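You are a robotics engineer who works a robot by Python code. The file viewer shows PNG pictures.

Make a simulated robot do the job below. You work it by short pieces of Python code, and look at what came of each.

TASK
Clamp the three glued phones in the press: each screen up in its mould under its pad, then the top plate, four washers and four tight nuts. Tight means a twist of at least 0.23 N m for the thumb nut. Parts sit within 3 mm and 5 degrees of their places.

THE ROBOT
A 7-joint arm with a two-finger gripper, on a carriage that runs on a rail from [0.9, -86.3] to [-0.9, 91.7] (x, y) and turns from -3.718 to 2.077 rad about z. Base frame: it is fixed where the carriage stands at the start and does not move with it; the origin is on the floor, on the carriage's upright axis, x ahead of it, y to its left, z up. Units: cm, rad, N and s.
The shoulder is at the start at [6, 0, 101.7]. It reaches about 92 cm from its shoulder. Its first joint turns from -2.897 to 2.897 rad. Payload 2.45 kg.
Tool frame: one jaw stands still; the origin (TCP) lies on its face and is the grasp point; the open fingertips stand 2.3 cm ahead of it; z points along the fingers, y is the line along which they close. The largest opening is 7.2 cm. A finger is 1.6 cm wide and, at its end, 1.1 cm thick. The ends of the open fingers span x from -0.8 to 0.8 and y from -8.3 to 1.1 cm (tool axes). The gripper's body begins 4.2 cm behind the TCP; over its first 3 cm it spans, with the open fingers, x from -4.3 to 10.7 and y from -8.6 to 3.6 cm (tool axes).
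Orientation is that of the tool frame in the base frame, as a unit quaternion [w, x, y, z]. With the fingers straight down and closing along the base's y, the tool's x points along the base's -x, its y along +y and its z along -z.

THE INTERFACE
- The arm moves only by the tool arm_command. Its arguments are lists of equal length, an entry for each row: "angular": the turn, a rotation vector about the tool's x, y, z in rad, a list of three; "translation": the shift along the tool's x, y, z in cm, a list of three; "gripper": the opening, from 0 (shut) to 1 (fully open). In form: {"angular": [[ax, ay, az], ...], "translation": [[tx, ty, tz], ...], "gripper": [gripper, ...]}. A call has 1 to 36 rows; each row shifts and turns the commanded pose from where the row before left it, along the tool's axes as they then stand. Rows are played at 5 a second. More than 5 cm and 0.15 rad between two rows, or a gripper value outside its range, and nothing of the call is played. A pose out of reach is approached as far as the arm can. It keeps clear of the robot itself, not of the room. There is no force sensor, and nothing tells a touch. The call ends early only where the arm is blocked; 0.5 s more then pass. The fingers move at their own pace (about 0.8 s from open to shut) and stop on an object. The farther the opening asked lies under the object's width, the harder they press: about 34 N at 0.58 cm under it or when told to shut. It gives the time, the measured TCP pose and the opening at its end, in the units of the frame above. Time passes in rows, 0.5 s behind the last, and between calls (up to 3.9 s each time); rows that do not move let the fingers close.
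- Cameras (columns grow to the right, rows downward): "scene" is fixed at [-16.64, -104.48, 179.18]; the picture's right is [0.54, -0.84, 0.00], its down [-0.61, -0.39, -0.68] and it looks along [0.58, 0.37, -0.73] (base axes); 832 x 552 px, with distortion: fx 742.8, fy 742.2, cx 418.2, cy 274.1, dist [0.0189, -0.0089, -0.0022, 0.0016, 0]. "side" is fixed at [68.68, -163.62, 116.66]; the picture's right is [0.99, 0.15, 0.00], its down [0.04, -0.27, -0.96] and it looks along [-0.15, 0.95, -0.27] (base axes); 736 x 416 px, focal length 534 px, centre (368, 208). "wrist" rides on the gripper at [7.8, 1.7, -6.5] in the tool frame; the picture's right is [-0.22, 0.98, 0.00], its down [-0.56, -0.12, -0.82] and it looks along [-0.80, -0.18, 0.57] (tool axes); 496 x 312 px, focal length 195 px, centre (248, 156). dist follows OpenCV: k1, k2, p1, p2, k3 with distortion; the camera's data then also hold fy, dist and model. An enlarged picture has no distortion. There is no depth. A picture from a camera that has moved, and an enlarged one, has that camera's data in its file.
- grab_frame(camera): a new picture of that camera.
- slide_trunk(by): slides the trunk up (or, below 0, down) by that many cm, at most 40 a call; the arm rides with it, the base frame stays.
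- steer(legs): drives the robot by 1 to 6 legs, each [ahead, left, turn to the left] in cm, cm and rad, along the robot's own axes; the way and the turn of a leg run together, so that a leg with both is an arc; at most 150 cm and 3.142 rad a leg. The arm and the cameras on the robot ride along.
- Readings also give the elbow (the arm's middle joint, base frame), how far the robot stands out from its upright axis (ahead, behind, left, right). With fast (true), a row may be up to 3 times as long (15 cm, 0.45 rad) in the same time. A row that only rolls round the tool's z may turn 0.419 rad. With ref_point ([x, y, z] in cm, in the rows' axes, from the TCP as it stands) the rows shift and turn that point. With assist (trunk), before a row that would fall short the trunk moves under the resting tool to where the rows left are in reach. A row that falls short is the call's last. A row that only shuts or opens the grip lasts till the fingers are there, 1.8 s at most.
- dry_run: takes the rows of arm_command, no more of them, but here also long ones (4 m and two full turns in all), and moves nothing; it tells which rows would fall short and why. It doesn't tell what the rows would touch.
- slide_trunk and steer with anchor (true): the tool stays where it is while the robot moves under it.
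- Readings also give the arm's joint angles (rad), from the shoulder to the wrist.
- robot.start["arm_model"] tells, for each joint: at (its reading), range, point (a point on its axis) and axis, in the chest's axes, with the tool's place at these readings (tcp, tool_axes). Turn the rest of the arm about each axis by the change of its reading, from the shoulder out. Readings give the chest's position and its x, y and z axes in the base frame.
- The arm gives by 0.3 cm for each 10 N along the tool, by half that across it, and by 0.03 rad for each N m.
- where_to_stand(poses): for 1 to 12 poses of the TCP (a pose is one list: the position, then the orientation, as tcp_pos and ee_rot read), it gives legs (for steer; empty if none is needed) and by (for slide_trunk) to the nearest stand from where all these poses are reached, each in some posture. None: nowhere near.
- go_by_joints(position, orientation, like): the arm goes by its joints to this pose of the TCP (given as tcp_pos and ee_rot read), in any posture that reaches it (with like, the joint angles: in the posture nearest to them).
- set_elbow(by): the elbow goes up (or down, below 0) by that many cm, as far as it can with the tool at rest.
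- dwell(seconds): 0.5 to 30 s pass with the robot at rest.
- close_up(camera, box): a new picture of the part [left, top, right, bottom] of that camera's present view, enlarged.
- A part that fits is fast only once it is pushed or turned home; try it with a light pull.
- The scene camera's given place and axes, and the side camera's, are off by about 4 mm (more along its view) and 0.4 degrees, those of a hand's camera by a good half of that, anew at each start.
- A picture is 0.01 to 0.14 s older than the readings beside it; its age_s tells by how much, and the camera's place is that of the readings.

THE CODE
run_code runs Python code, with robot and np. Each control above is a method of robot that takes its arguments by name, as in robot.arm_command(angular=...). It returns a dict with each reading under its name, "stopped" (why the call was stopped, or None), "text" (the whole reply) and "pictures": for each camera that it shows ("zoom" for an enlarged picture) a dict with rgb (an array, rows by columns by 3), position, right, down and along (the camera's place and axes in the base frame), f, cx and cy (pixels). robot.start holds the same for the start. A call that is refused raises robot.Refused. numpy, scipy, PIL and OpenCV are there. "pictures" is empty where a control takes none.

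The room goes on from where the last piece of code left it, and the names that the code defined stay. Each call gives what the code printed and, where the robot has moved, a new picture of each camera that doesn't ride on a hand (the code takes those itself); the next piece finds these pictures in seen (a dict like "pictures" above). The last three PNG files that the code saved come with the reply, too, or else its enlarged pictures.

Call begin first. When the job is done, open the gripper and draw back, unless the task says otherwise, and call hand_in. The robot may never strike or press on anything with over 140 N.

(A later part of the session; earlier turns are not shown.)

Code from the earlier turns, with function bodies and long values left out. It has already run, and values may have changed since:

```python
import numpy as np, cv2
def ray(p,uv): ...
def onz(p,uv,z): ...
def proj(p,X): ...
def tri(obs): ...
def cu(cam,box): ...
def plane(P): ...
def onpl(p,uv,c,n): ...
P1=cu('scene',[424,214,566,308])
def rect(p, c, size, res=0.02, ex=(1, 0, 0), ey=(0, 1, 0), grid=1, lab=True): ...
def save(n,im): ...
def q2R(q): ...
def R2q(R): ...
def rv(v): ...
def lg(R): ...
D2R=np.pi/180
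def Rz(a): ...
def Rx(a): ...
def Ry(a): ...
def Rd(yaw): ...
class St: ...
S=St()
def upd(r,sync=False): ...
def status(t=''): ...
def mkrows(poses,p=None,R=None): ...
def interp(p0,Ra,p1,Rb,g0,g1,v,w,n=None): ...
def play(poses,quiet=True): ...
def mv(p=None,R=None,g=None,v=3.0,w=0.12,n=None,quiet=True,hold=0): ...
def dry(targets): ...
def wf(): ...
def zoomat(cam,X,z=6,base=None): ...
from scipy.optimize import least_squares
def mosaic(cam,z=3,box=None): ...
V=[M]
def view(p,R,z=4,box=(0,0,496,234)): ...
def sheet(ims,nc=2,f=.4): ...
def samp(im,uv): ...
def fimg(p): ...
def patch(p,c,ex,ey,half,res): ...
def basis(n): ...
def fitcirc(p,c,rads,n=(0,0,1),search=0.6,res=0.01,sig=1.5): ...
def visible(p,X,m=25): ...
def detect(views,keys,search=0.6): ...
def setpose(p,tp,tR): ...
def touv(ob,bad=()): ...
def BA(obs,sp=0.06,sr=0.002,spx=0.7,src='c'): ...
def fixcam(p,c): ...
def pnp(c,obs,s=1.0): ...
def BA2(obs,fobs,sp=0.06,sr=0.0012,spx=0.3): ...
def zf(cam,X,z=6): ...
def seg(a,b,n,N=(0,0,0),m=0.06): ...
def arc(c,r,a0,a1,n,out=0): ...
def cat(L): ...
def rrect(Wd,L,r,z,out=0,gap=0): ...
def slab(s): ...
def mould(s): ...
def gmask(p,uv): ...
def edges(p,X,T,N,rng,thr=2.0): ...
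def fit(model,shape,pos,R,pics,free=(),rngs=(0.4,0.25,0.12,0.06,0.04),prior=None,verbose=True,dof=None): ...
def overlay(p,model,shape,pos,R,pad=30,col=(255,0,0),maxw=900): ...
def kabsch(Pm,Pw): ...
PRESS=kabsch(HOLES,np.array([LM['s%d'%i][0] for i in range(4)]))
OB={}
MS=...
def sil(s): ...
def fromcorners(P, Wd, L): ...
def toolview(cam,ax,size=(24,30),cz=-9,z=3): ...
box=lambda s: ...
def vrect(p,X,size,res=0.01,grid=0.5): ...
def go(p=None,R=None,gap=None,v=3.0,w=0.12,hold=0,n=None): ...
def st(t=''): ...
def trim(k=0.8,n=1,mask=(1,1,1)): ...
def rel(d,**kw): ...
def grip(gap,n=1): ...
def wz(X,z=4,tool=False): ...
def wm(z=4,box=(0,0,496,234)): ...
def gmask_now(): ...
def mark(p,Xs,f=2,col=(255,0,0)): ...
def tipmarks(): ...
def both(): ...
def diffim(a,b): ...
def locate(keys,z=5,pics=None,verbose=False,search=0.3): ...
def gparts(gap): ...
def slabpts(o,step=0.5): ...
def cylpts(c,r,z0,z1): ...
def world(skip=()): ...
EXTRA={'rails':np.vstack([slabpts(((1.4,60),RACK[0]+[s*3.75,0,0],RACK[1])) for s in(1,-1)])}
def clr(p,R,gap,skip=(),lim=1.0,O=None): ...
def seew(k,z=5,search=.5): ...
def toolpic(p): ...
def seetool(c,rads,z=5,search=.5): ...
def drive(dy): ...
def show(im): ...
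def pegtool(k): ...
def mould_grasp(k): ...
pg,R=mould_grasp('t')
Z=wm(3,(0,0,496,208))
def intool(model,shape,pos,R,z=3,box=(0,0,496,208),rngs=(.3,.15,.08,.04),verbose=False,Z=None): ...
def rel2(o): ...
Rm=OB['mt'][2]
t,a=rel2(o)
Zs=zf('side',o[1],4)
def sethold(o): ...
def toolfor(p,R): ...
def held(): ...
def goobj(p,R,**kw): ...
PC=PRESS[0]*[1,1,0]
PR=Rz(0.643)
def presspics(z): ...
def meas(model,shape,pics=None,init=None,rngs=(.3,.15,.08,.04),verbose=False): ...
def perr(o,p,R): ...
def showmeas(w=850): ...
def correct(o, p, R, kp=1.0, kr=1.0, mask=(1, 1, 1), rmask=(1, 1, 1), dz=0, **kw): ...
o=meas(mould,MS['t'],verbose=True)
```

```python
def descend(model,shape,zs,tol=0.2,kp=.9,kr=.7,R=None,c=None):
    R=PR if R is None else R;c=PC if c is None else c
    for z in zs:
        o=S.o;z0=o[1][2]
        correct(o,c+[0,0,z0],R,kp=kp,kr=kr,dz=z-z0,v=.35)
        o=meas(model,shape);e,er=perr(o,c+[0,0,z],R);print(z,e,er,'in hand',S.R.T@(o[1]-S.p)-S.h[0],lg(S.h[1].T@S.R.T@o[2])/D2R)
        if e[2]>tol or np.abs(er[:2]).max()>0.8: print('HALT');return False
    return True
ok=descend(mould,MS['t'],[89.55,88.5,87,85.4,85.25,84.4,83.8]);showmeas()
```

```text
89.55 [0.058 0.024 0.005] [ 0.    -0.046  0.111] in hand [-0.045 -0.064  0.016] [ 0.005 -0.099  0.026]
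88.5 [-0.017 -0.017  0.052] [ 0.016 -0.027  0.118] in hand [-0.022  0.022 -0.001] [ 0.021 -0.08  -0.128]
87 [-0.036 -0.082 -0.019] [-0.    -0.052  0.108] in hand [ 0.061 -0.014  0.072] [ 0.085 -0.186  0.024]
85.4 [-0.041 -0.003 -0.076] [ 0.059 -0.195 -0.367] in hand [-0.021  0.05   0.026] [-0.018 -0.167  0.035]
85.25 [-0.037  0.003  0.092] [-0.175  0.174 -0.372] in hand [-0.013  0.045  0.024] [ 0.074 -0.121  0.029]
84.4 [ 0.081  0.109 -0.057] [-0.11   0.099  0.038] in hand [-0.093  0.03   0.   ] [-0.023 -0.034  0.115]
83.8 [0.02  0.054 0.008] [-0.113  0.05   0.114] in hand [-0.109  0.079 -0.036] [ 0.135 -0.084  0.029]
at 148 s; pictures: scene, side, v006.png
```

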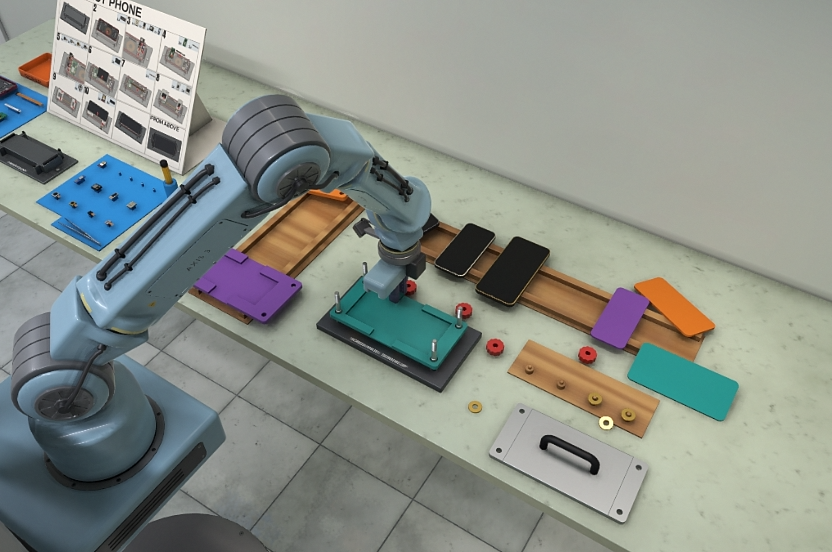

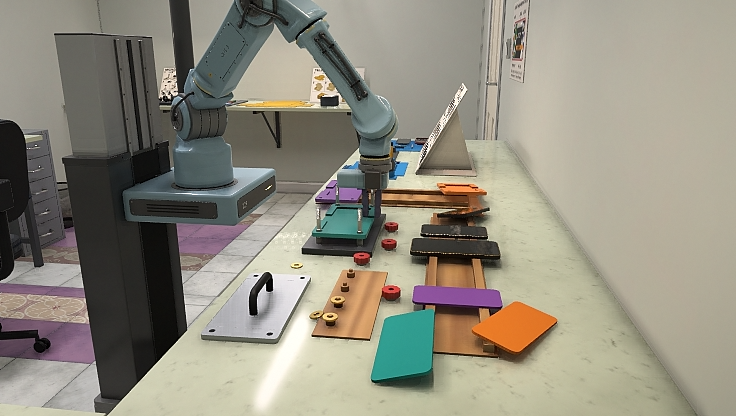

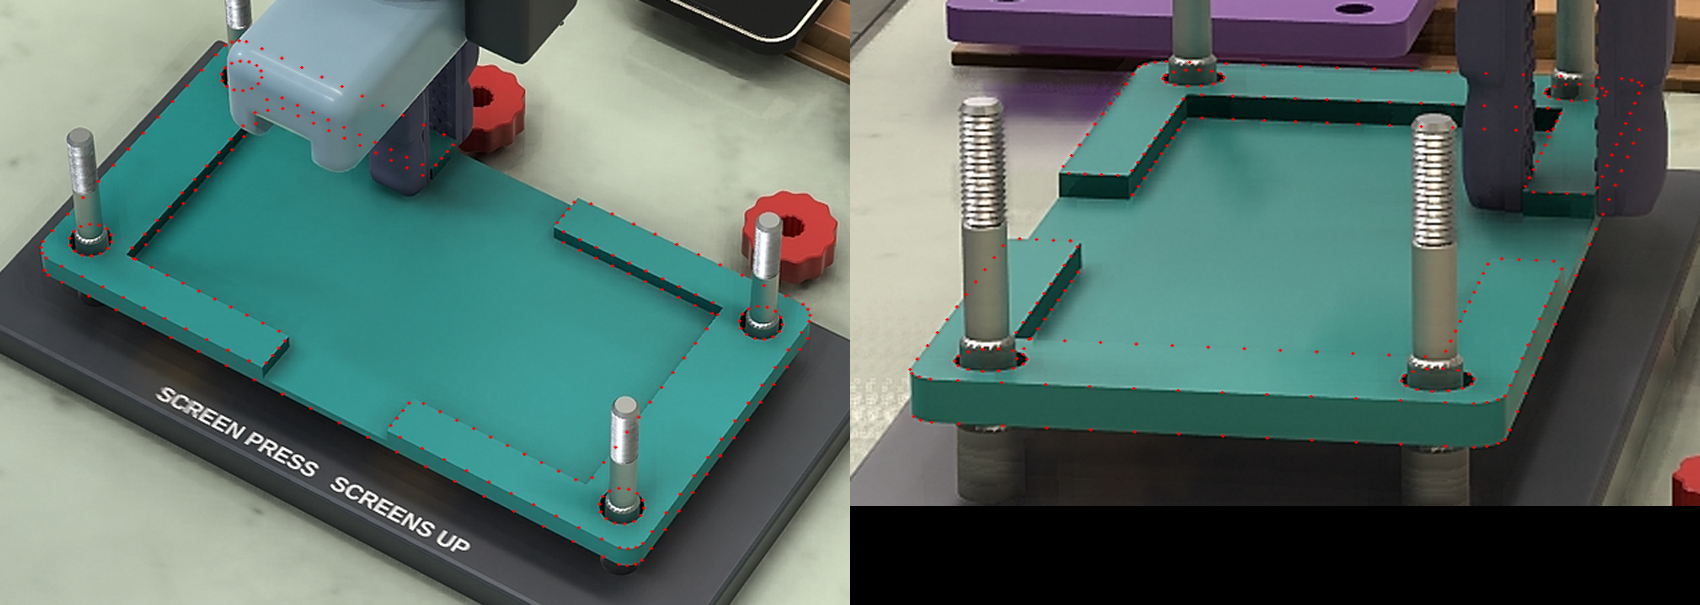

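```python
ok=descend(mould,MS['t'],[83.55,83.2,82.8,82.4,82.2],kp=.5,kr=.3);showmeas()
```

```text
83.55 [0.031 0.055 0.028] [-0.111  0.044  0.104] in hand [-0.047 -0.019  0.104] [ 0.137 -0.09   0.019]
83.2 [-0.04   0.018 -0.051] [ 0.051 -0.068  0.03 ] in hand [-0.055 -0.01  -0.005] [-0.026 -0.202 -0.054]
82.8 [-0.043 -0.022  0.047] [ 0.083 -0.12   0.005] in hand [0.045 0.039 0.038] [ 0.005 -0.254 -0.08 ]
82.4 [-0.012 -0.043 -0.015] [ 0.063 -0.064  0.001] in hand [-0.025 -0.081 -0.05 ] [-0.015 -0.199 -0.083]
82.2 [-0.027 -0.036  0.006] [ 0.074 -0.111  0.013] in hand [ 0.091  0.004 -0.101] [-0.004 -0.245 -0.071]
at 152 s; pictures: scene, side, v007.png
```

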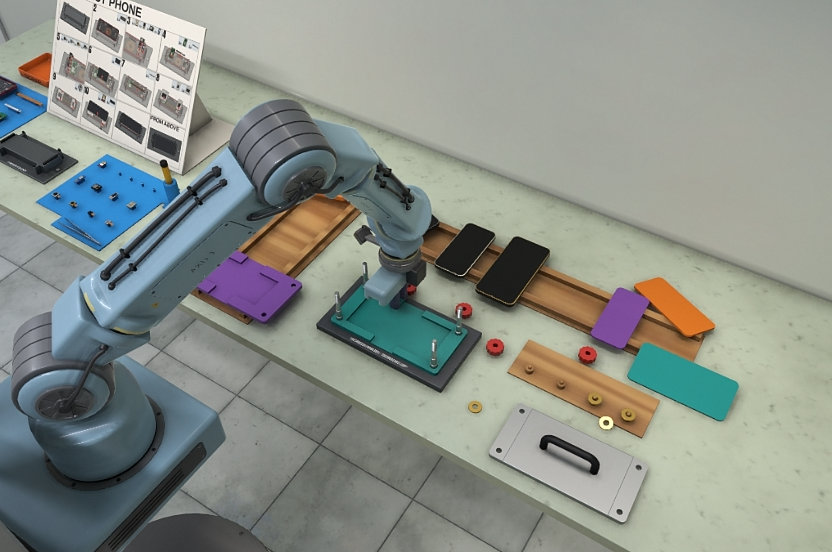

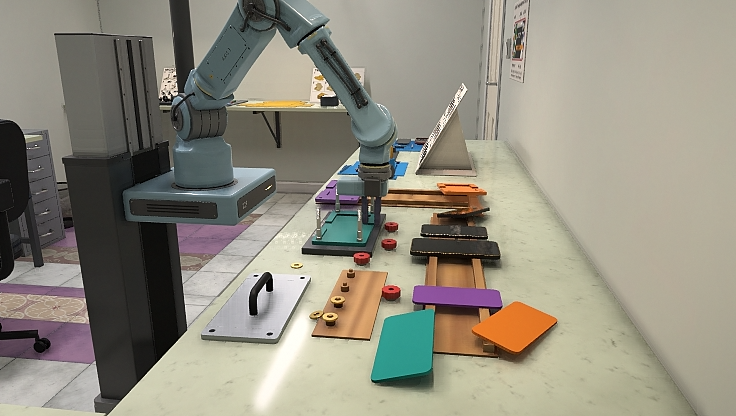

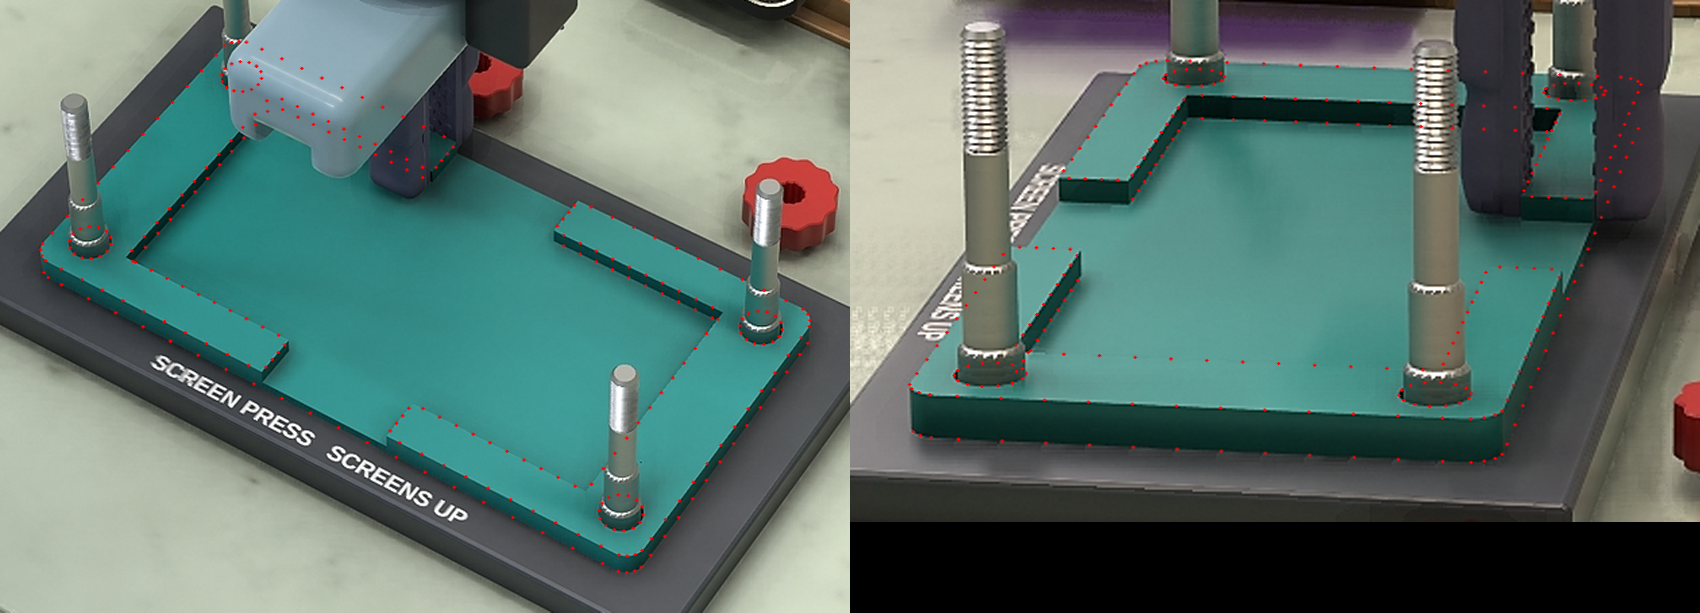

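```python
grip(2.4,2);rel(S.tR[:,1]*.35,v=.3);rel((0,0,2),v=.7);rel((0,0,12),v=2.5);go((50,-35,102),hold=1)
OB['mt']=meas(mould,MS['t'],init=(S.o[1],S.o[2]),verbose=True)
Qm=zf('scene',(72,-45,82),6);Qs=zf('side',(72,-45,82),6)
best=None
for tx,ty in [(0,0),(0,-5),(-5,-5),(5,-5),(-5,0),(0,5),(-8,3)]:
    P=[onz(Qm,u,82.4) for u in [(0,0)]]
    o=fit(sil,(7.0,14.7,1.0,.78),(73.0,-44.2,82.4),Rx(tx)@Ry(ty)@Rz(-25),[Qm,Qs,V[7],V[8],V[6],V[5]],rngs=(.8,.5,.25,.12,.06,.04))
OB['hM']=o
show(sheet([overlay(Qm,sil,*o,maxw=700),overlay(Qs,sil,*o,maxw=700)],2,1))
def Rp(head,th):
    # fingers point along heading, th below the horizontal, fixed jaw underneath
    z=Rz(head)@np.array([np.cos(th*D2R),0,-np.sin(th*D2R)]);y=Rz(head)@np.array([-np.sin(th*D2R),0,-np.cos(th*D2R)]);return np.stack([np.cross(y,z),y,z],1)
OB['plate']=((10.6,21.2),np.array([41.7,-93.3,80.8]),Rz(.64));EXTRA['handle']=np.array([(41.7,y,84.5) for y in np.arange(-98,-88,.5)])
EXTRA['board']=slabpts(((7.5,22.6),np.array([55.2,-89.6,80.3]),Rz(.64)))
for th in (24,28):
  for y in (-74,-75,-76,-77,-78,-79,-80):
    for x in (62.7,):
        R=Rp(0.64,th);h0=1.1*np.cos(th*D2R)+.04;d=(1.59-h0)/np.sin(th*D2R)
        p=np.array([x,y,81.58])+R[:,2]*(d-2.3);print(th,y,x,round(d,2),clr(p,R,2.5,skip=['hL'],lim=.6))
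```

```text
fit pos [ 48.54  -58.783  82.172] yaw 0.65 tilt deg [-0.003 -0.011] shape  n [278, 255] inl 0.89
fit pos [ 73.03  -44.386  82.282] yaw -24.97 tilt deg [-7.487 -2.613] shape  n [72, 65, 61, 31, 57, 30] inl 0.35
fit pos [ 73.003 -44.348  82.372] yaw -23.08 tilt deg [-4.234 -3.299] shape  n [59, 55, 56, 23, 58, 19] inl 0.36
fit pos [ 73.036 -44.157  82.222] yaw -25.19 tilt deg [-10.874  -5.462] shape  n [71, 79, 57, 31, 54, 27] inl 0.45
fit pos [ 73.053 -44.242  82.362] yaw -20.70 tilt deg [-0.43 -5.04] shape  n [54, 47, 39, 20, 53, 18] inl 0.33
fit pos [ 73.036 -44.157  82.222] yaw -25.19 tilt deg [-10.874  -5.463] shape  n [71, 79, 57, 31, 54, 27] inl 0.45
fit pos [ 73.073 -44.253  82.309] yaw -25.13 tilt deg [-7.76 -2.13] shape  n [68, 65, 67, 27, 61, 31] inl 0.38
fit pos [ 73.116 -44.16   82.302] yaw -26.04 tilt deg [-9.892 -2.027] shape  n [67, 59, 60, 31, 59, 32] inl 0.32
24 -74 62.7 1.34 {'s3:joint': -0.87, 'n3:body': -0.2, 'n3:flange': 0.3, 'peg0:cam': -0.18, 'peg0:brk': 0.5, 'table:fix': -0.1}
24 -75 62.7 1.34 {'s3:joint': 0.12, 'n3:body': -0.21, 'n3:flange': 0.28, 'peg0:cam': -0.05, 'peg0:brk': 0.5, 'peg1:cam': 0.33, 'table:fix': -0.1}
24 -76 62.7 1.34 {'n3:body': -0.21, 'n3:flange': 0.38, 'peg0:brk': 0.5, 'peg1:cam': -0.16, 'table:fix': -0.1}
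24 -77 62.7 1.34 {'n3:body': -0.1, 'peg0:brk': 0.5, 'peg1:cam': -0.2, 'table:fix': -0.1}
24 -78 62.7 1.34 {'n3:body': 0.37, 'peg0:brk': 0.5, 'peg1:cam': -0.2, 'peg1:brk': 0.59, 'table:fix': -0.1}
24 -79 62.7 1.34 {'peg0:body': 0.41, 'peg0:flange': 0.49, 'peg1:cam': -0.2, 'peg1:brk': 0.5, 'table:fix': -0.1}
24 -80 62.7 1.34 {'peg0:body': 0.39, 'peg0:flange': 0.3, 'peg1:cam': -0.18, 'peg1:brk': 0.5, 'table:fix': -0.1}
28 -74 62.7 1.23 {'s3:joint': -0.5, 'n3:body': 0.25, 'peg0:cam': 0.38, 'table:fix': -0.09}
28 -75 62.7 1.23 {'s3:joint': 0.44, 'n3:body': 0.24, 'peg0:cam': 0.42, 'table:fix': -0.09}
28 -76 62.7 1.23 {'n3:body': 0.24, 'peg1:cam': 0.36, 'table:fix': -0.09}
28 -77 62.7 1.23 {'n3:body': 0.33, 'peg1:cam': 0.36, 'table:fix': -0.09}
28 -78 62.7 1.23 {'peg1:cam': 0.35, 'table:fix': -0.09}
28 -79 62.7 1.23 {'peg1:cam': 0.35, 'table:fix': -0.09}
28 -80 62.7 1.23 {'peg1:cam': 0.34, 'table:fix': -0.09}
at 158 s; pictures: scene, side, v008.png
```

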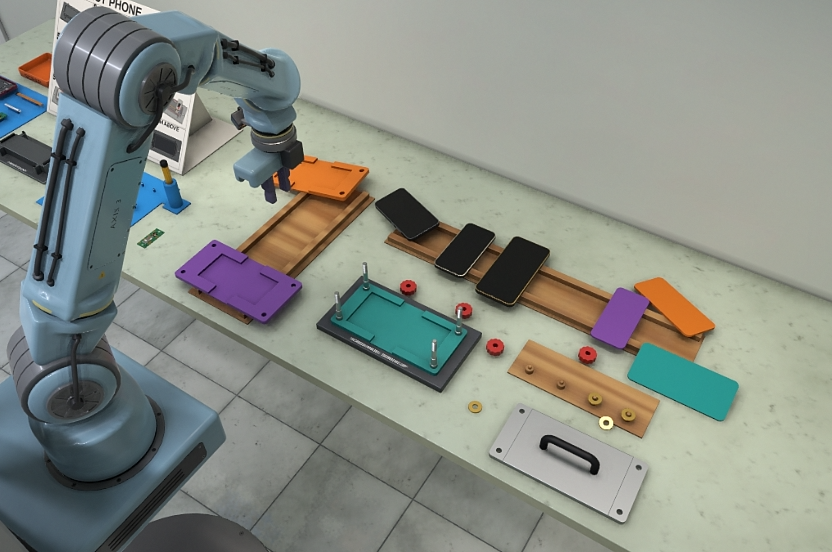

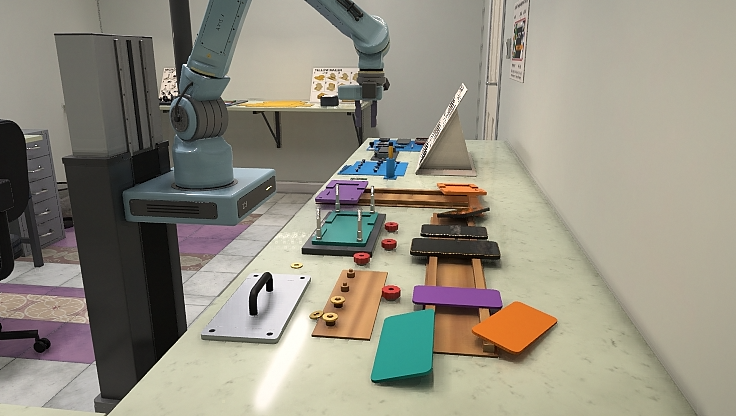

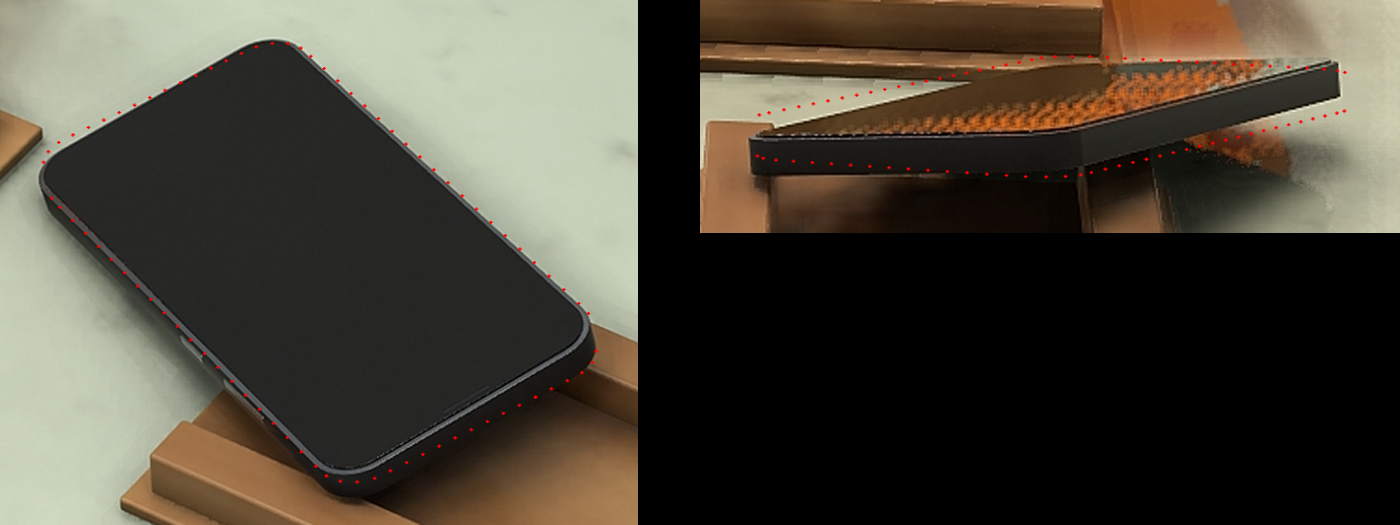

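```python
PH={'L':np.array([7.6,16.1,1.0,.8]),'M':np.array([7.0,14.7,1.0,.78]),'S':np.array([6.3,13.3,1.0,.75])}
flat=np.array([3,3,.01,.0005,.0005,.5])
OB['hL']=fit(sil,PH['L'],(70.668,-69.05,82.38),Rz(90.64),[P1,V[5],V[8],V[9]],rngs=(.12,.06,.04),prior=flat)
R=Rd(90.64);c=OB['hL'][1];ey=Rz(.64)[:,1]
pg=np.array([c[0],c[1],81.8+2.3])+ey*(3.8+.8+.6)+R[:,1]*2.5
print(clr(pg,R,5,lim=.7))
go((62,-55,100),Rd(20));go(pg+[0,0,10],R,gap=5);go(pg+[0,0,1.3],v=1.5,hold=2);st()
o=intool(sil,*OB['hL'],verbose=True);print('tool in phone',o[2].T@(S.p-o[1]))
show(sheet([overlay(S.Z,sil,*o,maxw=900),zf('scene',pg,5)],2,1))
```

```text
fit pos [ 70.674 -69.037  82.37 ] yaw 90.66 tilt deg [-0.018 -0.02 ] shape  n [76, 77, 77, 26] inl 0.55
{'hL:fix': 0.55, 'hL:mov': 0.55, 'rails:fix': 0.22, 'rails:mov': 0.22}
 p [ 68.12 -64.11  85.32] e [ 0.004 -0.244 -0.08 ] er [0.081 0.081 0.008] gap 4.98 q [ 0.74  1.23  0.82  0.99 -1.24  1.43 -2.02] t 165.7
fit pos [ 70.773 -69.14   82.305] yaw 90.84 tilt deg [0.432 0.221] shape  n [40] inl 0.93
tool in phone [5.091 2.591 2.967]
at 166 s; pictures: scene, side, v009.png
```

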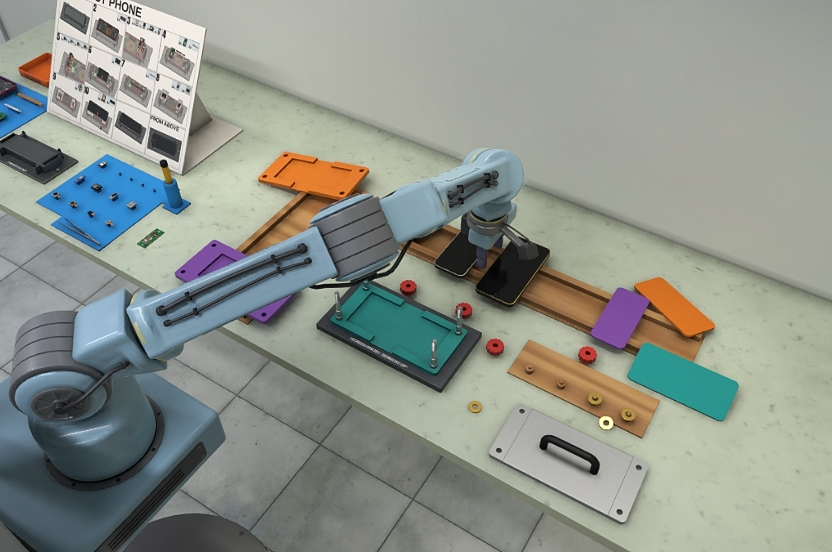

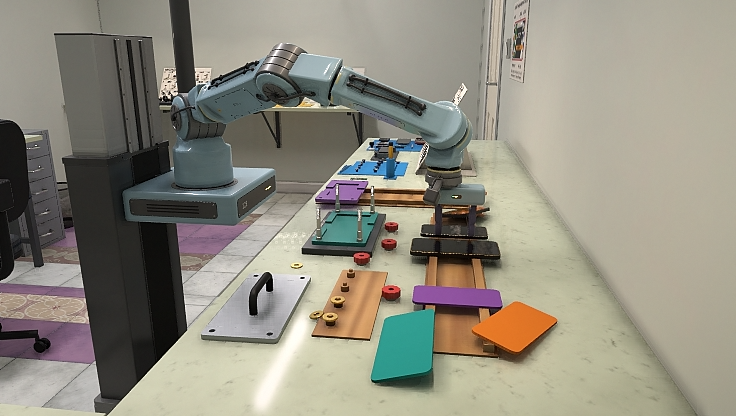

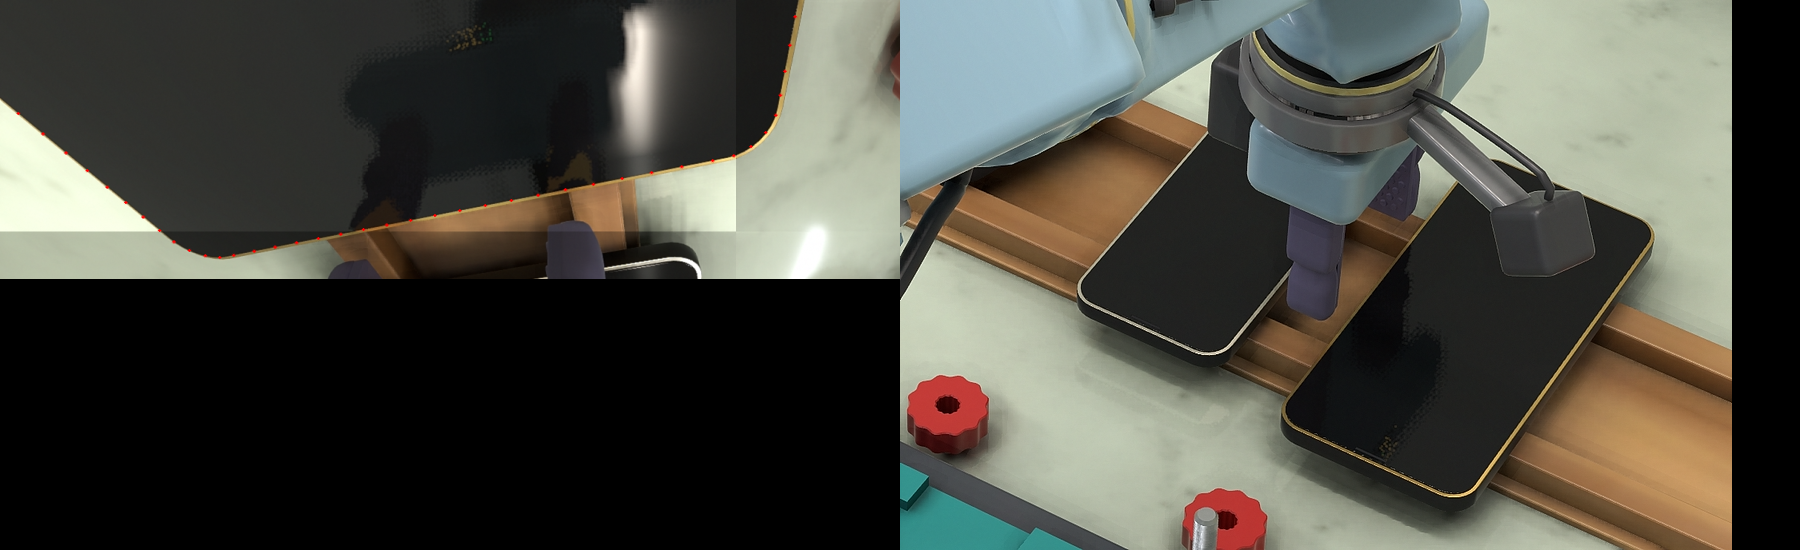

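```python
rel((0,0,8),v=2);drive(-17)
go(pg+[0,0,8],R,gap=5);go(pg+[0,0,1.3],v=1.5,hold=2);st();trim(.8);st()
o=intool(sil,*OB['hL'],verbose=True);t=o[2].T@(S.p-o[1]);print('tool in phone',t);assert 4.9<t[0]<5.5
go(pg,v=.4,hold=1);st()
rel(-ey*1.5,v=.3);rel(-ey*9.0,v=.6,hold=1);st();rel(ey*.7,v=.4);rel((0,0,10),v=1.5,hold=1)
c2=c-ey*9.9;Z=wm(3,(0,0,496,208))
pics=[Z,zf('side',c2,5),zf('scene',c2,5)]
o=fit(sil,PH['L'],c2,Rz(90.64),pics[:2],rngs=(.5,.25,.12,.06,.04),prior=flat)
show(sheet([overlay(q,sil,*o,maxw=600) for q in pics],3,1))
```

```text
carriage [0.45, -52.95, -0.007] [0.55, -52.84, 101.81] None
 p [ 68.08 -63.75  85.41] e [-0.036  0.116  0.01 ] er [ 0.081  0.081 -0.154] gap 4.98 q [ 0.6   1.13  0.85  1.32 -1.24  1.28 -1.56] t 173.0
 p [ 68.25 -63.79  85.45] e [0.134 0.076 0.05 ] er [ 0.081  0.081 -0.154] gap 4.98 q [ 0.6   1.13  0.85  1.31 -1.24  1.28 -1.56] t 173.7
fit pos [ 70.904 -69.159  82.402] yaw 90.98 tilt deg [0.645 0.554] shape  n [39] inl 0.92
tool in phone [5.448 2.59  2.962]
 p [ 67.99 -63.75  84.23] e [-0.126  0.116  0.13 ] er [ 0.081  0.081 -0.154] gap 4.98 q [ 0.59  1.15  0.84  1.32 -1.24  1.25 -1.55] t 174.8
 p [ 68.17 -74.36  84.12] e [-0.063  0.005  0.02 ] er [ 0.081  0.081 -0.154] gap 4.98 q [ 0.7   1.2   0.84  1.17 -1.25  1.33 -1.8 ] t 179.5
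fit pos [ 70.787 -78.868  82.379] yaw 90.54 tilt deg [ 0.066 -0.002] shape  n [29, 54] inl 0.72
at 182 s; pictures: scene, side, v010.png
```

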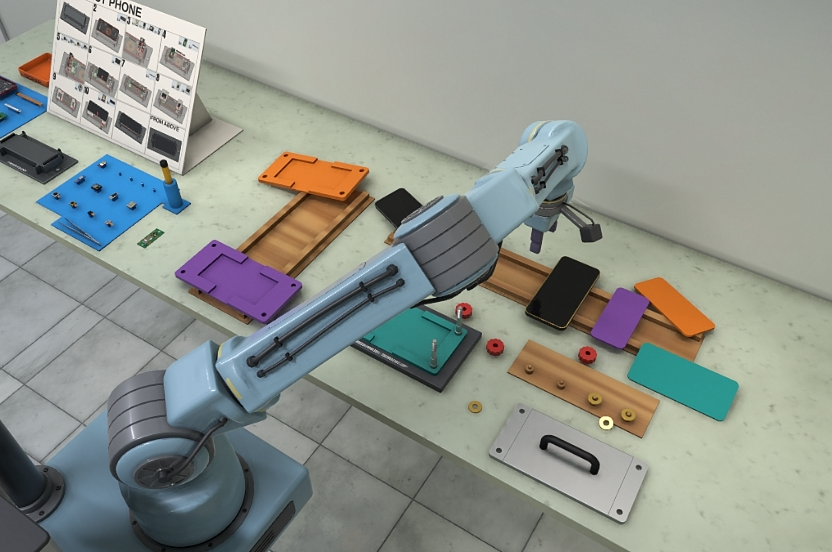

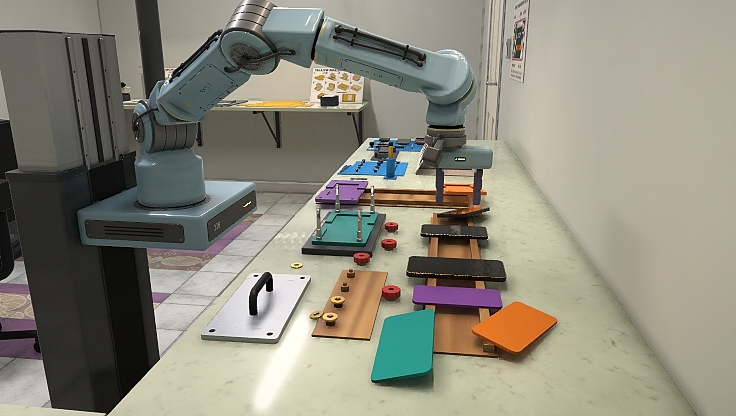

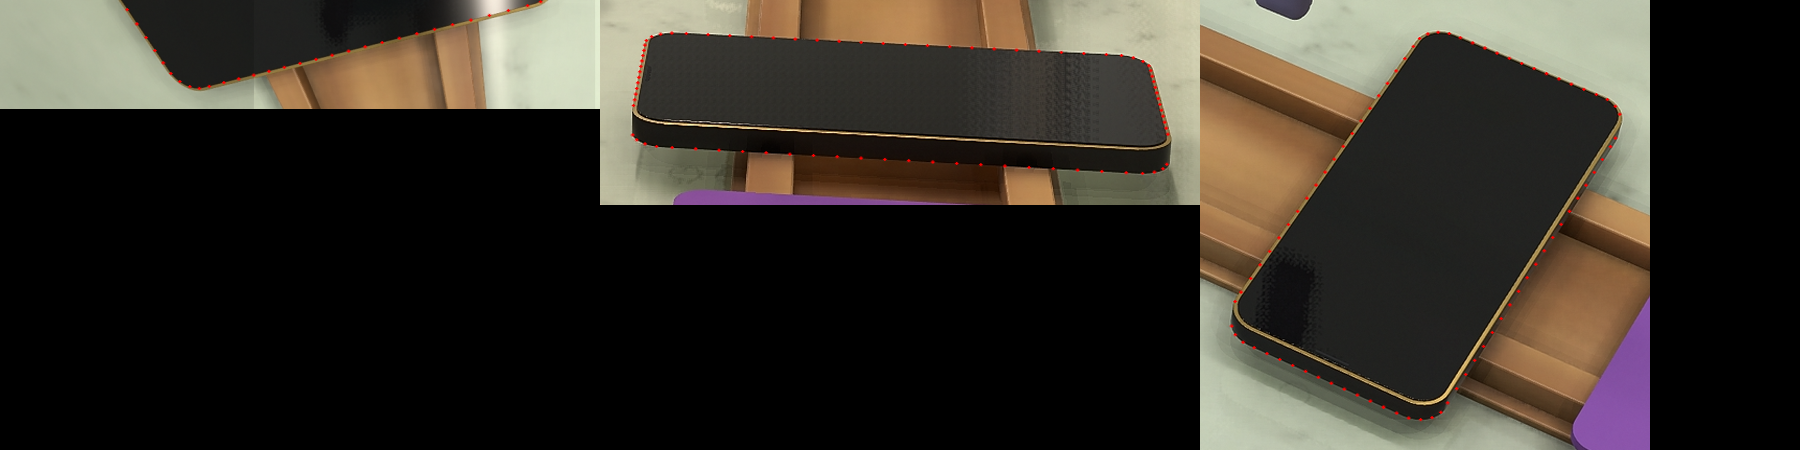

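```python
OB['hL']=fit(sil,PH['L'],o[1],o[2],pics,rngs=(.12,.06,.04),prior=flat)
HD=0.55;ex=Rz(HD)[:,0];E=OB['hL'][1]-ex*8.05;E[2]=81.58;print(E)
go((62,-76,102),Rd(90))
print(dry([((62,-78,100),Rp(HD,60)),((61,-79,96),Rp(HD,32)),((61.5,-79,82),Rp(HD,32)),((62,-79,85.5),Rp(HD,16)),((60,-79,100),Rp(HD,35)),((48.6,-52,103),Rp(-89.4,35)),((48.6,-50,88),Rp(-89.4,20)),((48.6,-50,85),Rp(-89.4,65))]))
go((62,-78,100),Rp(HD,60));st();go((61,-79,96),Rp(HD,32),hold=1);st();print(S.r['elbow'])
```

```text
fit pos [ 70.792 -78.863  82.381] yaw 90.53 tilt deg [ 0.124 -0.038] shape  n [29, 54, 78] inl 0.68
[ 62.742 -78.94   81.58 ]
every row is in reach
 p [ 61.92 -77.83  99.99] e [-0.08  0.17 -0.01] er [-0.231  0.178  0.311] gap 4.98 q [ 1.16  0.86  1.1   1.69 -1.18  0.74 -1.49] t 184.8
 p [ 60.98 -79.1   96.  ] e [-0.02 -0.1   0.  ] er [-0.11   0.158  0.316] gap 4.98 q [ 1.38  1.13  1.27  1.96 -2.5   0.46 -0.35] t 186.8
[17.06, -88.74, 118.07]
at 187 s; pictures: scene, side
```

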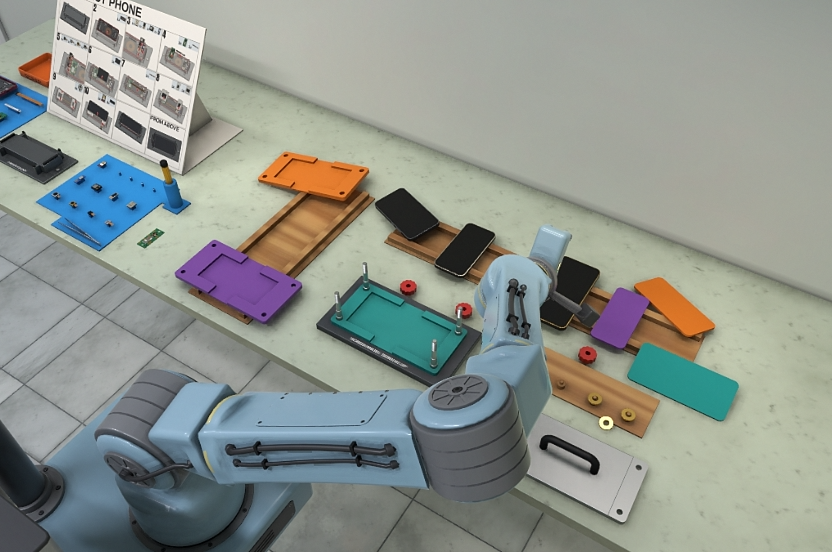

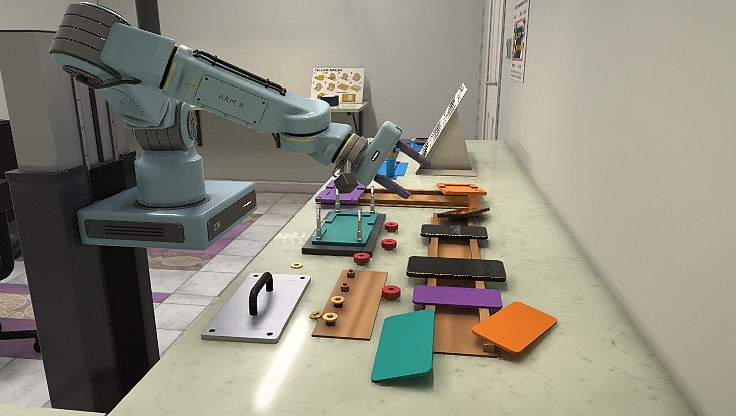

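```python
AM=robot.start['arm_model'];Q0=np.array(AM['at']);QL=np.array(AM['range'])
def fk(q,chest=None):
    Rr=np.eye(3);t=np.zeros(3);pts=[]
    for i in range(7):
        a=np.array(AM['axis'][i]);a=a/np.linalg.norm(a);c=np.array(AM['point'][i]);Ri=rv(a*(q[i]-Q0[i]))
        pts.append(Rr@c+t);t=Rr@(c-Ri@c)+t;Rr=Rr@Ri
    cp=np.array(S.r['chest position']) if chest is None else np.array(chest)
    return Rr@np.array(AM['tcp'])+t+cp,Rr@np.array(AM['tool_axes']).T,np.array(pts)+cp
print(fk(S.q)[0],S.p)
def ik(p,R,q0,q3=None,chest=None):
    def res(q):
        a,b,_=fk(q,chest);return np.r_[(a-p)/10,lg(b@R.T),0.002*(q-q0),[] if q3 is None else [q[2]-q3]]
    r=least_squares(res,q0);return r.x,np.linalg.norm(r.fun[:6])
for ch in (-53,-36):
  for p,R in [((61.5,-79,82),Rp(HD,32)),((62,-79,85.5),Rp(HD,16))]:
    q=S.q.copy()
    for q3 in (1.4,1.1,.8,.5,.2,-.1,-.4):
        q,e=ik(np.array(p),R,q,q3,(.5,ch,101.8));print(ch,p,np.round(q,2),round(e,3),fk(q,(.5,ch,101.8))[2][3])
```

```text
[ 61.109 -78.786  96.044] [ 60.98 -79.1   96.  ]
-53 (61.5, -79, 82) [ 1.41  1.7   1.4   1.92 -2.71  0.76 -0.83] 0.0 [ 16.472 -92.103  96.006]
-53 (61.5, -79, 82) [ 1.32  1.4   1.1   1.92 -3.01  0.56 -0.12] 0.0 [ 19.983 -91.106 107.106]
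-53 (61.5, -79, 82) [ 1.15  1.18  0.8   1.92 -3.5   0.54  0.62] 0.0 [ 24.684 -87.038 114.945]
-53 (61.5, -79, 82) [ 0.95  1.04  0.5   1.92 -3.84  0.66  1.1 ] 0.0 [ 29.303 -81.806 119.472]
-53 (61.5, -79, 82) [ 0.73  0.97  0.2   1.92 -4.03  0.82  1.39] 0.0 [ 33.494 -76.281 121.583]
-53 (61.5, -79, 82) [ 0.51  0.96 -0.1   1.92 -4.14  1.    1.58] 0.0 [ 37.308 -70.615 121.866]
-53 (61.5, -79, 82) [ 0.29  1.01 -0.4   1.92 -4.21  1.19  1.74] 0.0 [ 40.837 -64.701 120.404]
-53 (62, -79, 85.5) [ 1.46  1.74  1.4   1.96 -3.13  0.63 -0.46] 0.0 [ 14.863 -92.188  94.288]
-53 (62, -79, 85.5) [ 1.35  1.43  1.1   1.96 -3.61  0.66  0.31] 0.0 [ 18.627 -91.71  105.859]
-53 (62, -79, 85.5) [ 1.18  1.2   0.8   1.96 -3.91  0.83  0.78] 0.0 [ 23.725 -87.85  114.082]
-53 (62, -79, 85.5) [ 0.98  1.06  0.5   1.96 -4.06  1.03  1.05] 0.0 [ 28.71  -82.648 118.822]
-53 (62, -79, 85.5) [ 0.75  0.99  0.2   1.96 -4.14  1.21  1.23] 0.0 [ 33.202 -77.071 121.027]
-53 (62, -79, 85.5) [ 0.53  0.98 -0.1   1.96 -4.18  1.38  1.38] 0.0 [ 37.257 -71.302 121.322]
-53 (62, -79, 85.5) [ 0.3   1.03 -0.4   1.96 -4.2   1.56  1.51] 0.0 [ 40.974 -65.239 119.796]
-36 (61.5, -79, 82) [ 1.47  1.66  1.4   1.47 -1.77  0.44 -1.67] 0.0 [ 14.194 -75.817  97.622]
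-36 (61.5, -79, 82) [ 1.4   1.45  1.1   1.47 -1.33  0.12 -1.69] 0.0 [ 16.628 -75.35  105.118]
-36 (61.5, -79, 82) [ 1.28  1.28  0.8   1.47 -1.67 -0.18 -0.97] 0.0 [ 20.454 -73.206 110.914]
-36 (61.5, -79, 82) [ 1.13  1.17  0.5   1.47 -1.37 -0.44 -0.93] 0.0 [ 24.819 -70.079 114.647]
-36 (61.5, -79, 82) [ 0.95  1.11  0.2   1.48 -1.18 -0.69 -0.8 ] 0.0 [ 29.237 -66.467 116.525]
-36 (61.5, -79, 82) [ 0.77  1.1  -0.1   1.48 -0.99 -0.91 -0.65] 0.0 [ 33.525 -62.593 116.785]
-36 (61.5, -79, 82) [ 0.59  1.14 -0.4   1.48 -0.8  -1.14 -0.48] 0.0 [ 37.601 -58.541 115.465]
-36 (62, -79, 85.5) [ 1.51  1.68  1.4   1.51 -1.8   0.12 -1.51] 0.0 [ 12.638 -75.963  96.574]
-36 (62, -79, 85.5) [ 1.44  1.46  1.1   1.51 -1.35 -0.21 -1.53] 0.0 [ 15.206 -75.744 104.387]
-36 (62, -79, 85.5) [ 1.31  1.29  0.8   1.51 -1.21 -0.51 -1.29] 0.0 [ 19.28  -73.737 110.44 ]
-36 (62, -79, 85.5) [ 1.15  1.18  0.5   1.51 -1.04 -0.77 -1.09] 0.0 [ 23.914 -70.669 114.325]
-36 (62, -79, 85.5) [ 0.97  1.12  0.2   1.51 -0.87 -1.01 -0.91] 0.0 [ 28.581 -67.065 116.273]
-36 (62, -79, 85.5) [ 0.79  1.11 -0.1   1.51 -0.68 -1.23 -0.72] 0.0 [ 33.093 -63.158 116.541]
-36 (62, -79, 85.5) [ 0.6   1.15 -0.4   1.51 -0.48 -1.44 -0.51] 0.0 [ 37.365 -59.035 115.172]
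at 187 s; pictures: none, as the robot has not moved
```

```python
path=[((61,-79,96),Rp(HD,32)),((61.5,-79,82),Rp(HD,32)),((62,-79,85.5),Rp(HD,16)),((60,-79,98),Rp(HD,16)),((54,-62,98),Rp(-45,16)),((48.6,-50,96),Rp(-89.4,16)),((48.6,-50,86),Rp(-89.4,16)),((48.6,-50,84.5),Rp(-89.4,65))]
def track(path,q,chest,q3=None):
    out=[];worst=0
    for i,(p,R) in enumerate(path):
        p=np.array(p,float)
        for pp,RR,_ in (interp(np.array(path[i-1][0],float),path[i-1][1],p,R,0,0,4,.15) if i else [(p,R,0)]):
            q,e=ik(pp,RR,q,q3,chest);worst=max(worst,e)
        out.append(q)
    return np.array(out),worst
for ch in (-28,-36,-45):
  for q0 in ([.9,1,.2,1.5,-1,-.7,-.8],[.9,1,.2,1.5,2.2,.7,1.5]):
    o_,e=track(path,np.array(q0),(.4,ch,101.8),0.1);print(ch,round(e,3));print(np.round(o_,2))
```

```text
-28 0.0
[[ 0.97  0.98  0.1   1.21 -1.63 -0.83 -0.11]
 [ 0.96  1.22  0.1   1.15 -1.44 -0.8  -0.4 ]
 [ 0.98  1.22  0.1   1.2  -1.05 -1.04 -0.59]
 [ 1.01  0.98  0.1   1.32 -1.16 -1.03 -0.43]
 [ 0.63  0.63  0.1   2.17  0.61 -1.15 -1.42]
 [ 0.19  0.69  0.1   2.14  2.   -1.59 -1.43]
 [ 0.19  0.94  0.1   2.1   1.94 -1.62 -1.21]
 [ 0.4   0.72  0.1   2.07  2.09 -0.59 -2.22]]
-28 0.0
[[0.97 0.98 0.1  1.21 1.08 0.83 2.6 ]
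 [0.96 1.22 0.1  1.15 1.28 0.8  2.33]
 [0.98 1.22 0.1  1.2  1.53 1.04 1.99]
 [1.01 0.98 0.1  1.31 1.43 1.03 2.16]
 [0.63 0.63 0.1  2.17 3.12 1.15 1.1 ]
 [0.19 0.69 0.1  2.14 4.2  1.59 0.78]
 [0.19 0.94 0.1  2.1  4.11 1.62 0.96]
 [0.4  0.72 0.1  2.07 4.93 0.59 0.62]]
-36 0.0
[[ 0.9   0.84  0.1   1.52 -1.38 -0.73 -0.41]
 [ 0.89  1.1   0.1   1.47 -1.12 -0.76 -0.75]
 [ 0.91  1.11  0.1   1.51 -0.81 -1.08 -0.85]
 [ 0.94  0.85  0.1   1.62 -0.94 -1.02 -0.67]
 [ 0.45  0.59  0.1   2.29  0.83 -1.27 -1.39]
 [-0.    0.69  0.1   2.15  2.2  -1.66 -1.38]
 [-0.    0.94  0.1   2.1   2.14 -1.65 -1.18]
 [ 0.23  0.7   0.1   2.13  2.15 -0.63 -2.07]]
-36 0.0
[[ 0.9   0.84  0.1   1.52  1.38  0.73  2.35]
 [ 0.89  1.1   0.1   1.47  1.63  0.76  2.  ]
 [ 0.91  1.11  0.1   1.51  1.75  1.08  1.72]
 [ 0.94  0.85  0.1   1.61  1.65  1.02  1.92]
 [ 0.45  0.59  0.1   2.29  3.26  1.27  1.04]
 [-0.    0.69  0.1   2.15  4.34  1.66  0.76]
 [-0.    0.94  0.1   2.1   4.29  1.65  0.97]
 [ 0.23  0.7   0.1   2.13  4.96  0.63  0.75]]
-45 0.0
[[ 0.79  0.73  0.1   1.79 -1.06 -0.68 -0.72]
 [ 0.78  1.01  0.1   1.74 -0.76 -0.8  -1.04]
 [ 0.8   1.03  0.1   1.77 -0.54 -1.16 -1.04]
 [ 0.83  0.74  0.1   1.88 -0.69 -1.05 -0.89]
 [ 0.21  0.57  0.1   2.36  1.1  -1.37 -1.37]
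 [-0.21  0.71  0.1   2.09  2.44 -1.75 -1.35]
 [-0.21  0.95  0.1   2.04  2.36 -1.69 -1.18]
 [ 0.02  0.69  0.1   2.15  2.29 -0.69 -1.96]]
-45 0.0
[[ 0.79  0.73  0.1   1.79  1.73  0.68  2.07]
 [ 0.78  1.01  0.1   1.74  1.97  0.8   1.68]
 [ 0.8   1.03  0.1   1.77  1.96  1.16  1.46]
 [ 0.83  0.74  0.1   1.88  1.89  1.05  1.69]
 [ 0.21  0.57  0.1   2.36  3.46  1.37  1.  ]
 [-0.21  0.71  0.1   2.09  4.5   1.75  0.71]
 [-0.21  0.95  0.1   2.04  4.48  1.69  0.93]
 [ 0.02  0.69  0.1   2.15  5.07  0.69  0.83]]
at 187 s; pictures: none, as the robot has not moved
```

```python
go((58,-85,112),Rp(HD,45));st();drive(22);st()
def byjoints(p,R,like):
    r=robot.go_by_joints(position=[float(x) for x in p],orientation=R2q(R),like=[float(x) for x in like]);upd(r);print(r['stopped']);r=robot.dwell(seconds=.6);upd(r,True);S.off=np.zeros(3);S.offR=np.eye(3);S.tp=S.p.copy();S.tR=S.R.copy();st()
q,e=ik(np.array([58,-76,110.]),Rp(HD,25),np.array([.97,.8,.1,1.3,-1.5,-.9,-.2]),0.1);print(q,e)
byjoints((58,-76,110),Rp(HD,25),q);print(S.r['elbow'])
print(dry(path))
```

```text
p [ 58.16 -84.94 111.91] e [ 0.16  0.06 -0.09] er [-0.068  0.103  0.036] gap 4.98 q [ 0.87  0.43  0.25  1.65 -2.24 -0.64  0.51] t 188.5
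carriage [0.39, -30.73, -0.007] [0.28, -30.71, 101.63] None
 p [ 57.67 -62.96 111.97] e [0. 0. 0.] er [0. 0. 0.] gap 4.98 q [ 0.87  0.43  0.25  1.65 -2.24 -0.64  0.51] t 191.0
[ 0.973  0.661  0.1    1.462 -1.486 -0.891 -0.118] 5.903116403496342e-07
None
 p [ 57.97 -75.94 109.97] e [0. 0. 0.] er [0. 0. 0.] gap 4.98 q [ 0.97  0.66  0.1   1.46 -1.49 -0.9  -0.11] t 193.5
[22.39, -53.54, 131.46]
every row is in reach
at 194 s; pictures: scene, side
```

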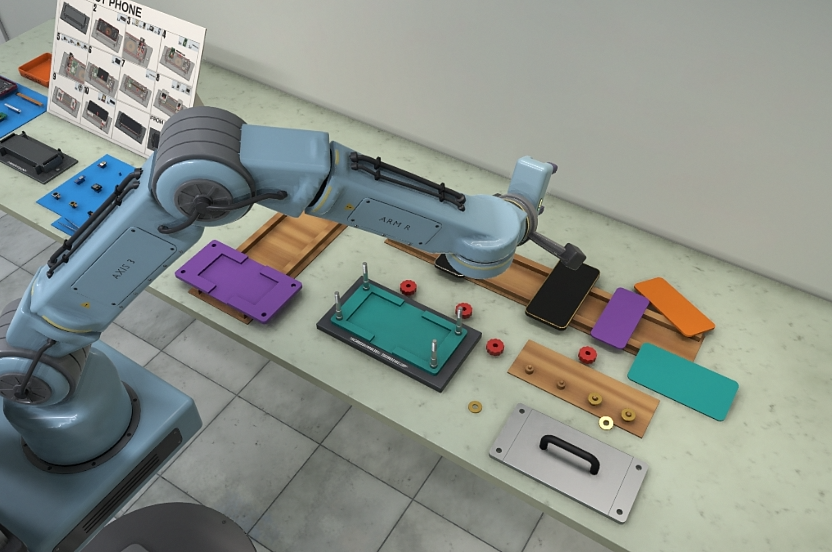

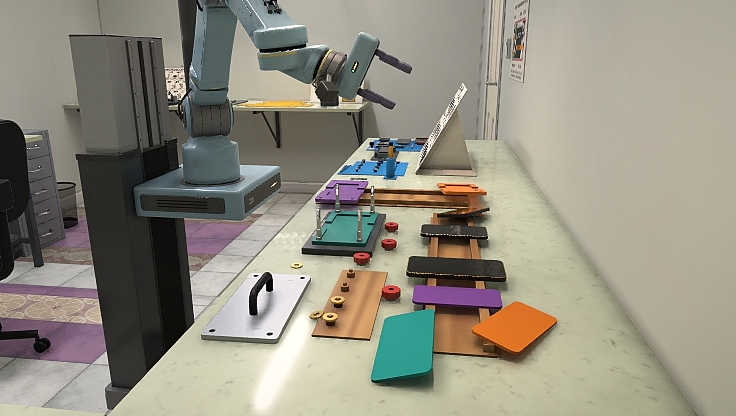

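```python
def tcp_for(Xw,R,pt): return np.array(Xw)-R@np.array(pt,float)
TIP=np.array([0,0,2.3])
R=Rp(HD,32);T0=E-ex*.7;T0[2]=81.1
print(clr(tcp_for(T0,R,TIP),R,2.6,skip=['hL'],lim=1))
go(tcp_for(T0+[0,0,14],R,TIP),R,gap=2.6);st();go(tcp_for(T0+[0,0,7],R,TIP),v=1.5);st();go(tcp_for(T0+[0,0,3],R,TIP),v=.8,hold=2);st();print(S.r['elbow'])
Zs=zf('side',(54,-79,86),2.6);Zc=zf('scene',(52,-77,86),3)
show(sheet([Zs,Zc],2,1))
```

```text
{'peg0:body': 0.75, 'peg1:cam': 0.5, 'table:fix': 0.05}
 p [ 60.17 -78.91  96.31] e [ 0.078  0.056 -0.009] er [-0.337 -0.245 -0.274] gap 2.61 q [ 0.92  0.9   0.05  1.36 -1.48 -0.82 -0.24] t 195.0
 p [ 60.25 -79.07  89.29] e [ 0.158 -0.104 -0.029] er [-0.259 -0.244 -0.416] gap 2.61 q [ 0.93  1.02  0.07  1.36 -1.38 -0.8  -0.42] t 197.1
 p [ 59.95 -79.06  85.52] e [-0.142 -0.094  0.201] er [-0.259 -0.244 -0.416] gap 2.61 q [ 0.94  1.09  0.08  1.35 -1.33 -0.79 -0.51] t 198.6
[28.64, -61.5, 117.12]
at 199 s; pictures: scene, side, v011.png
```

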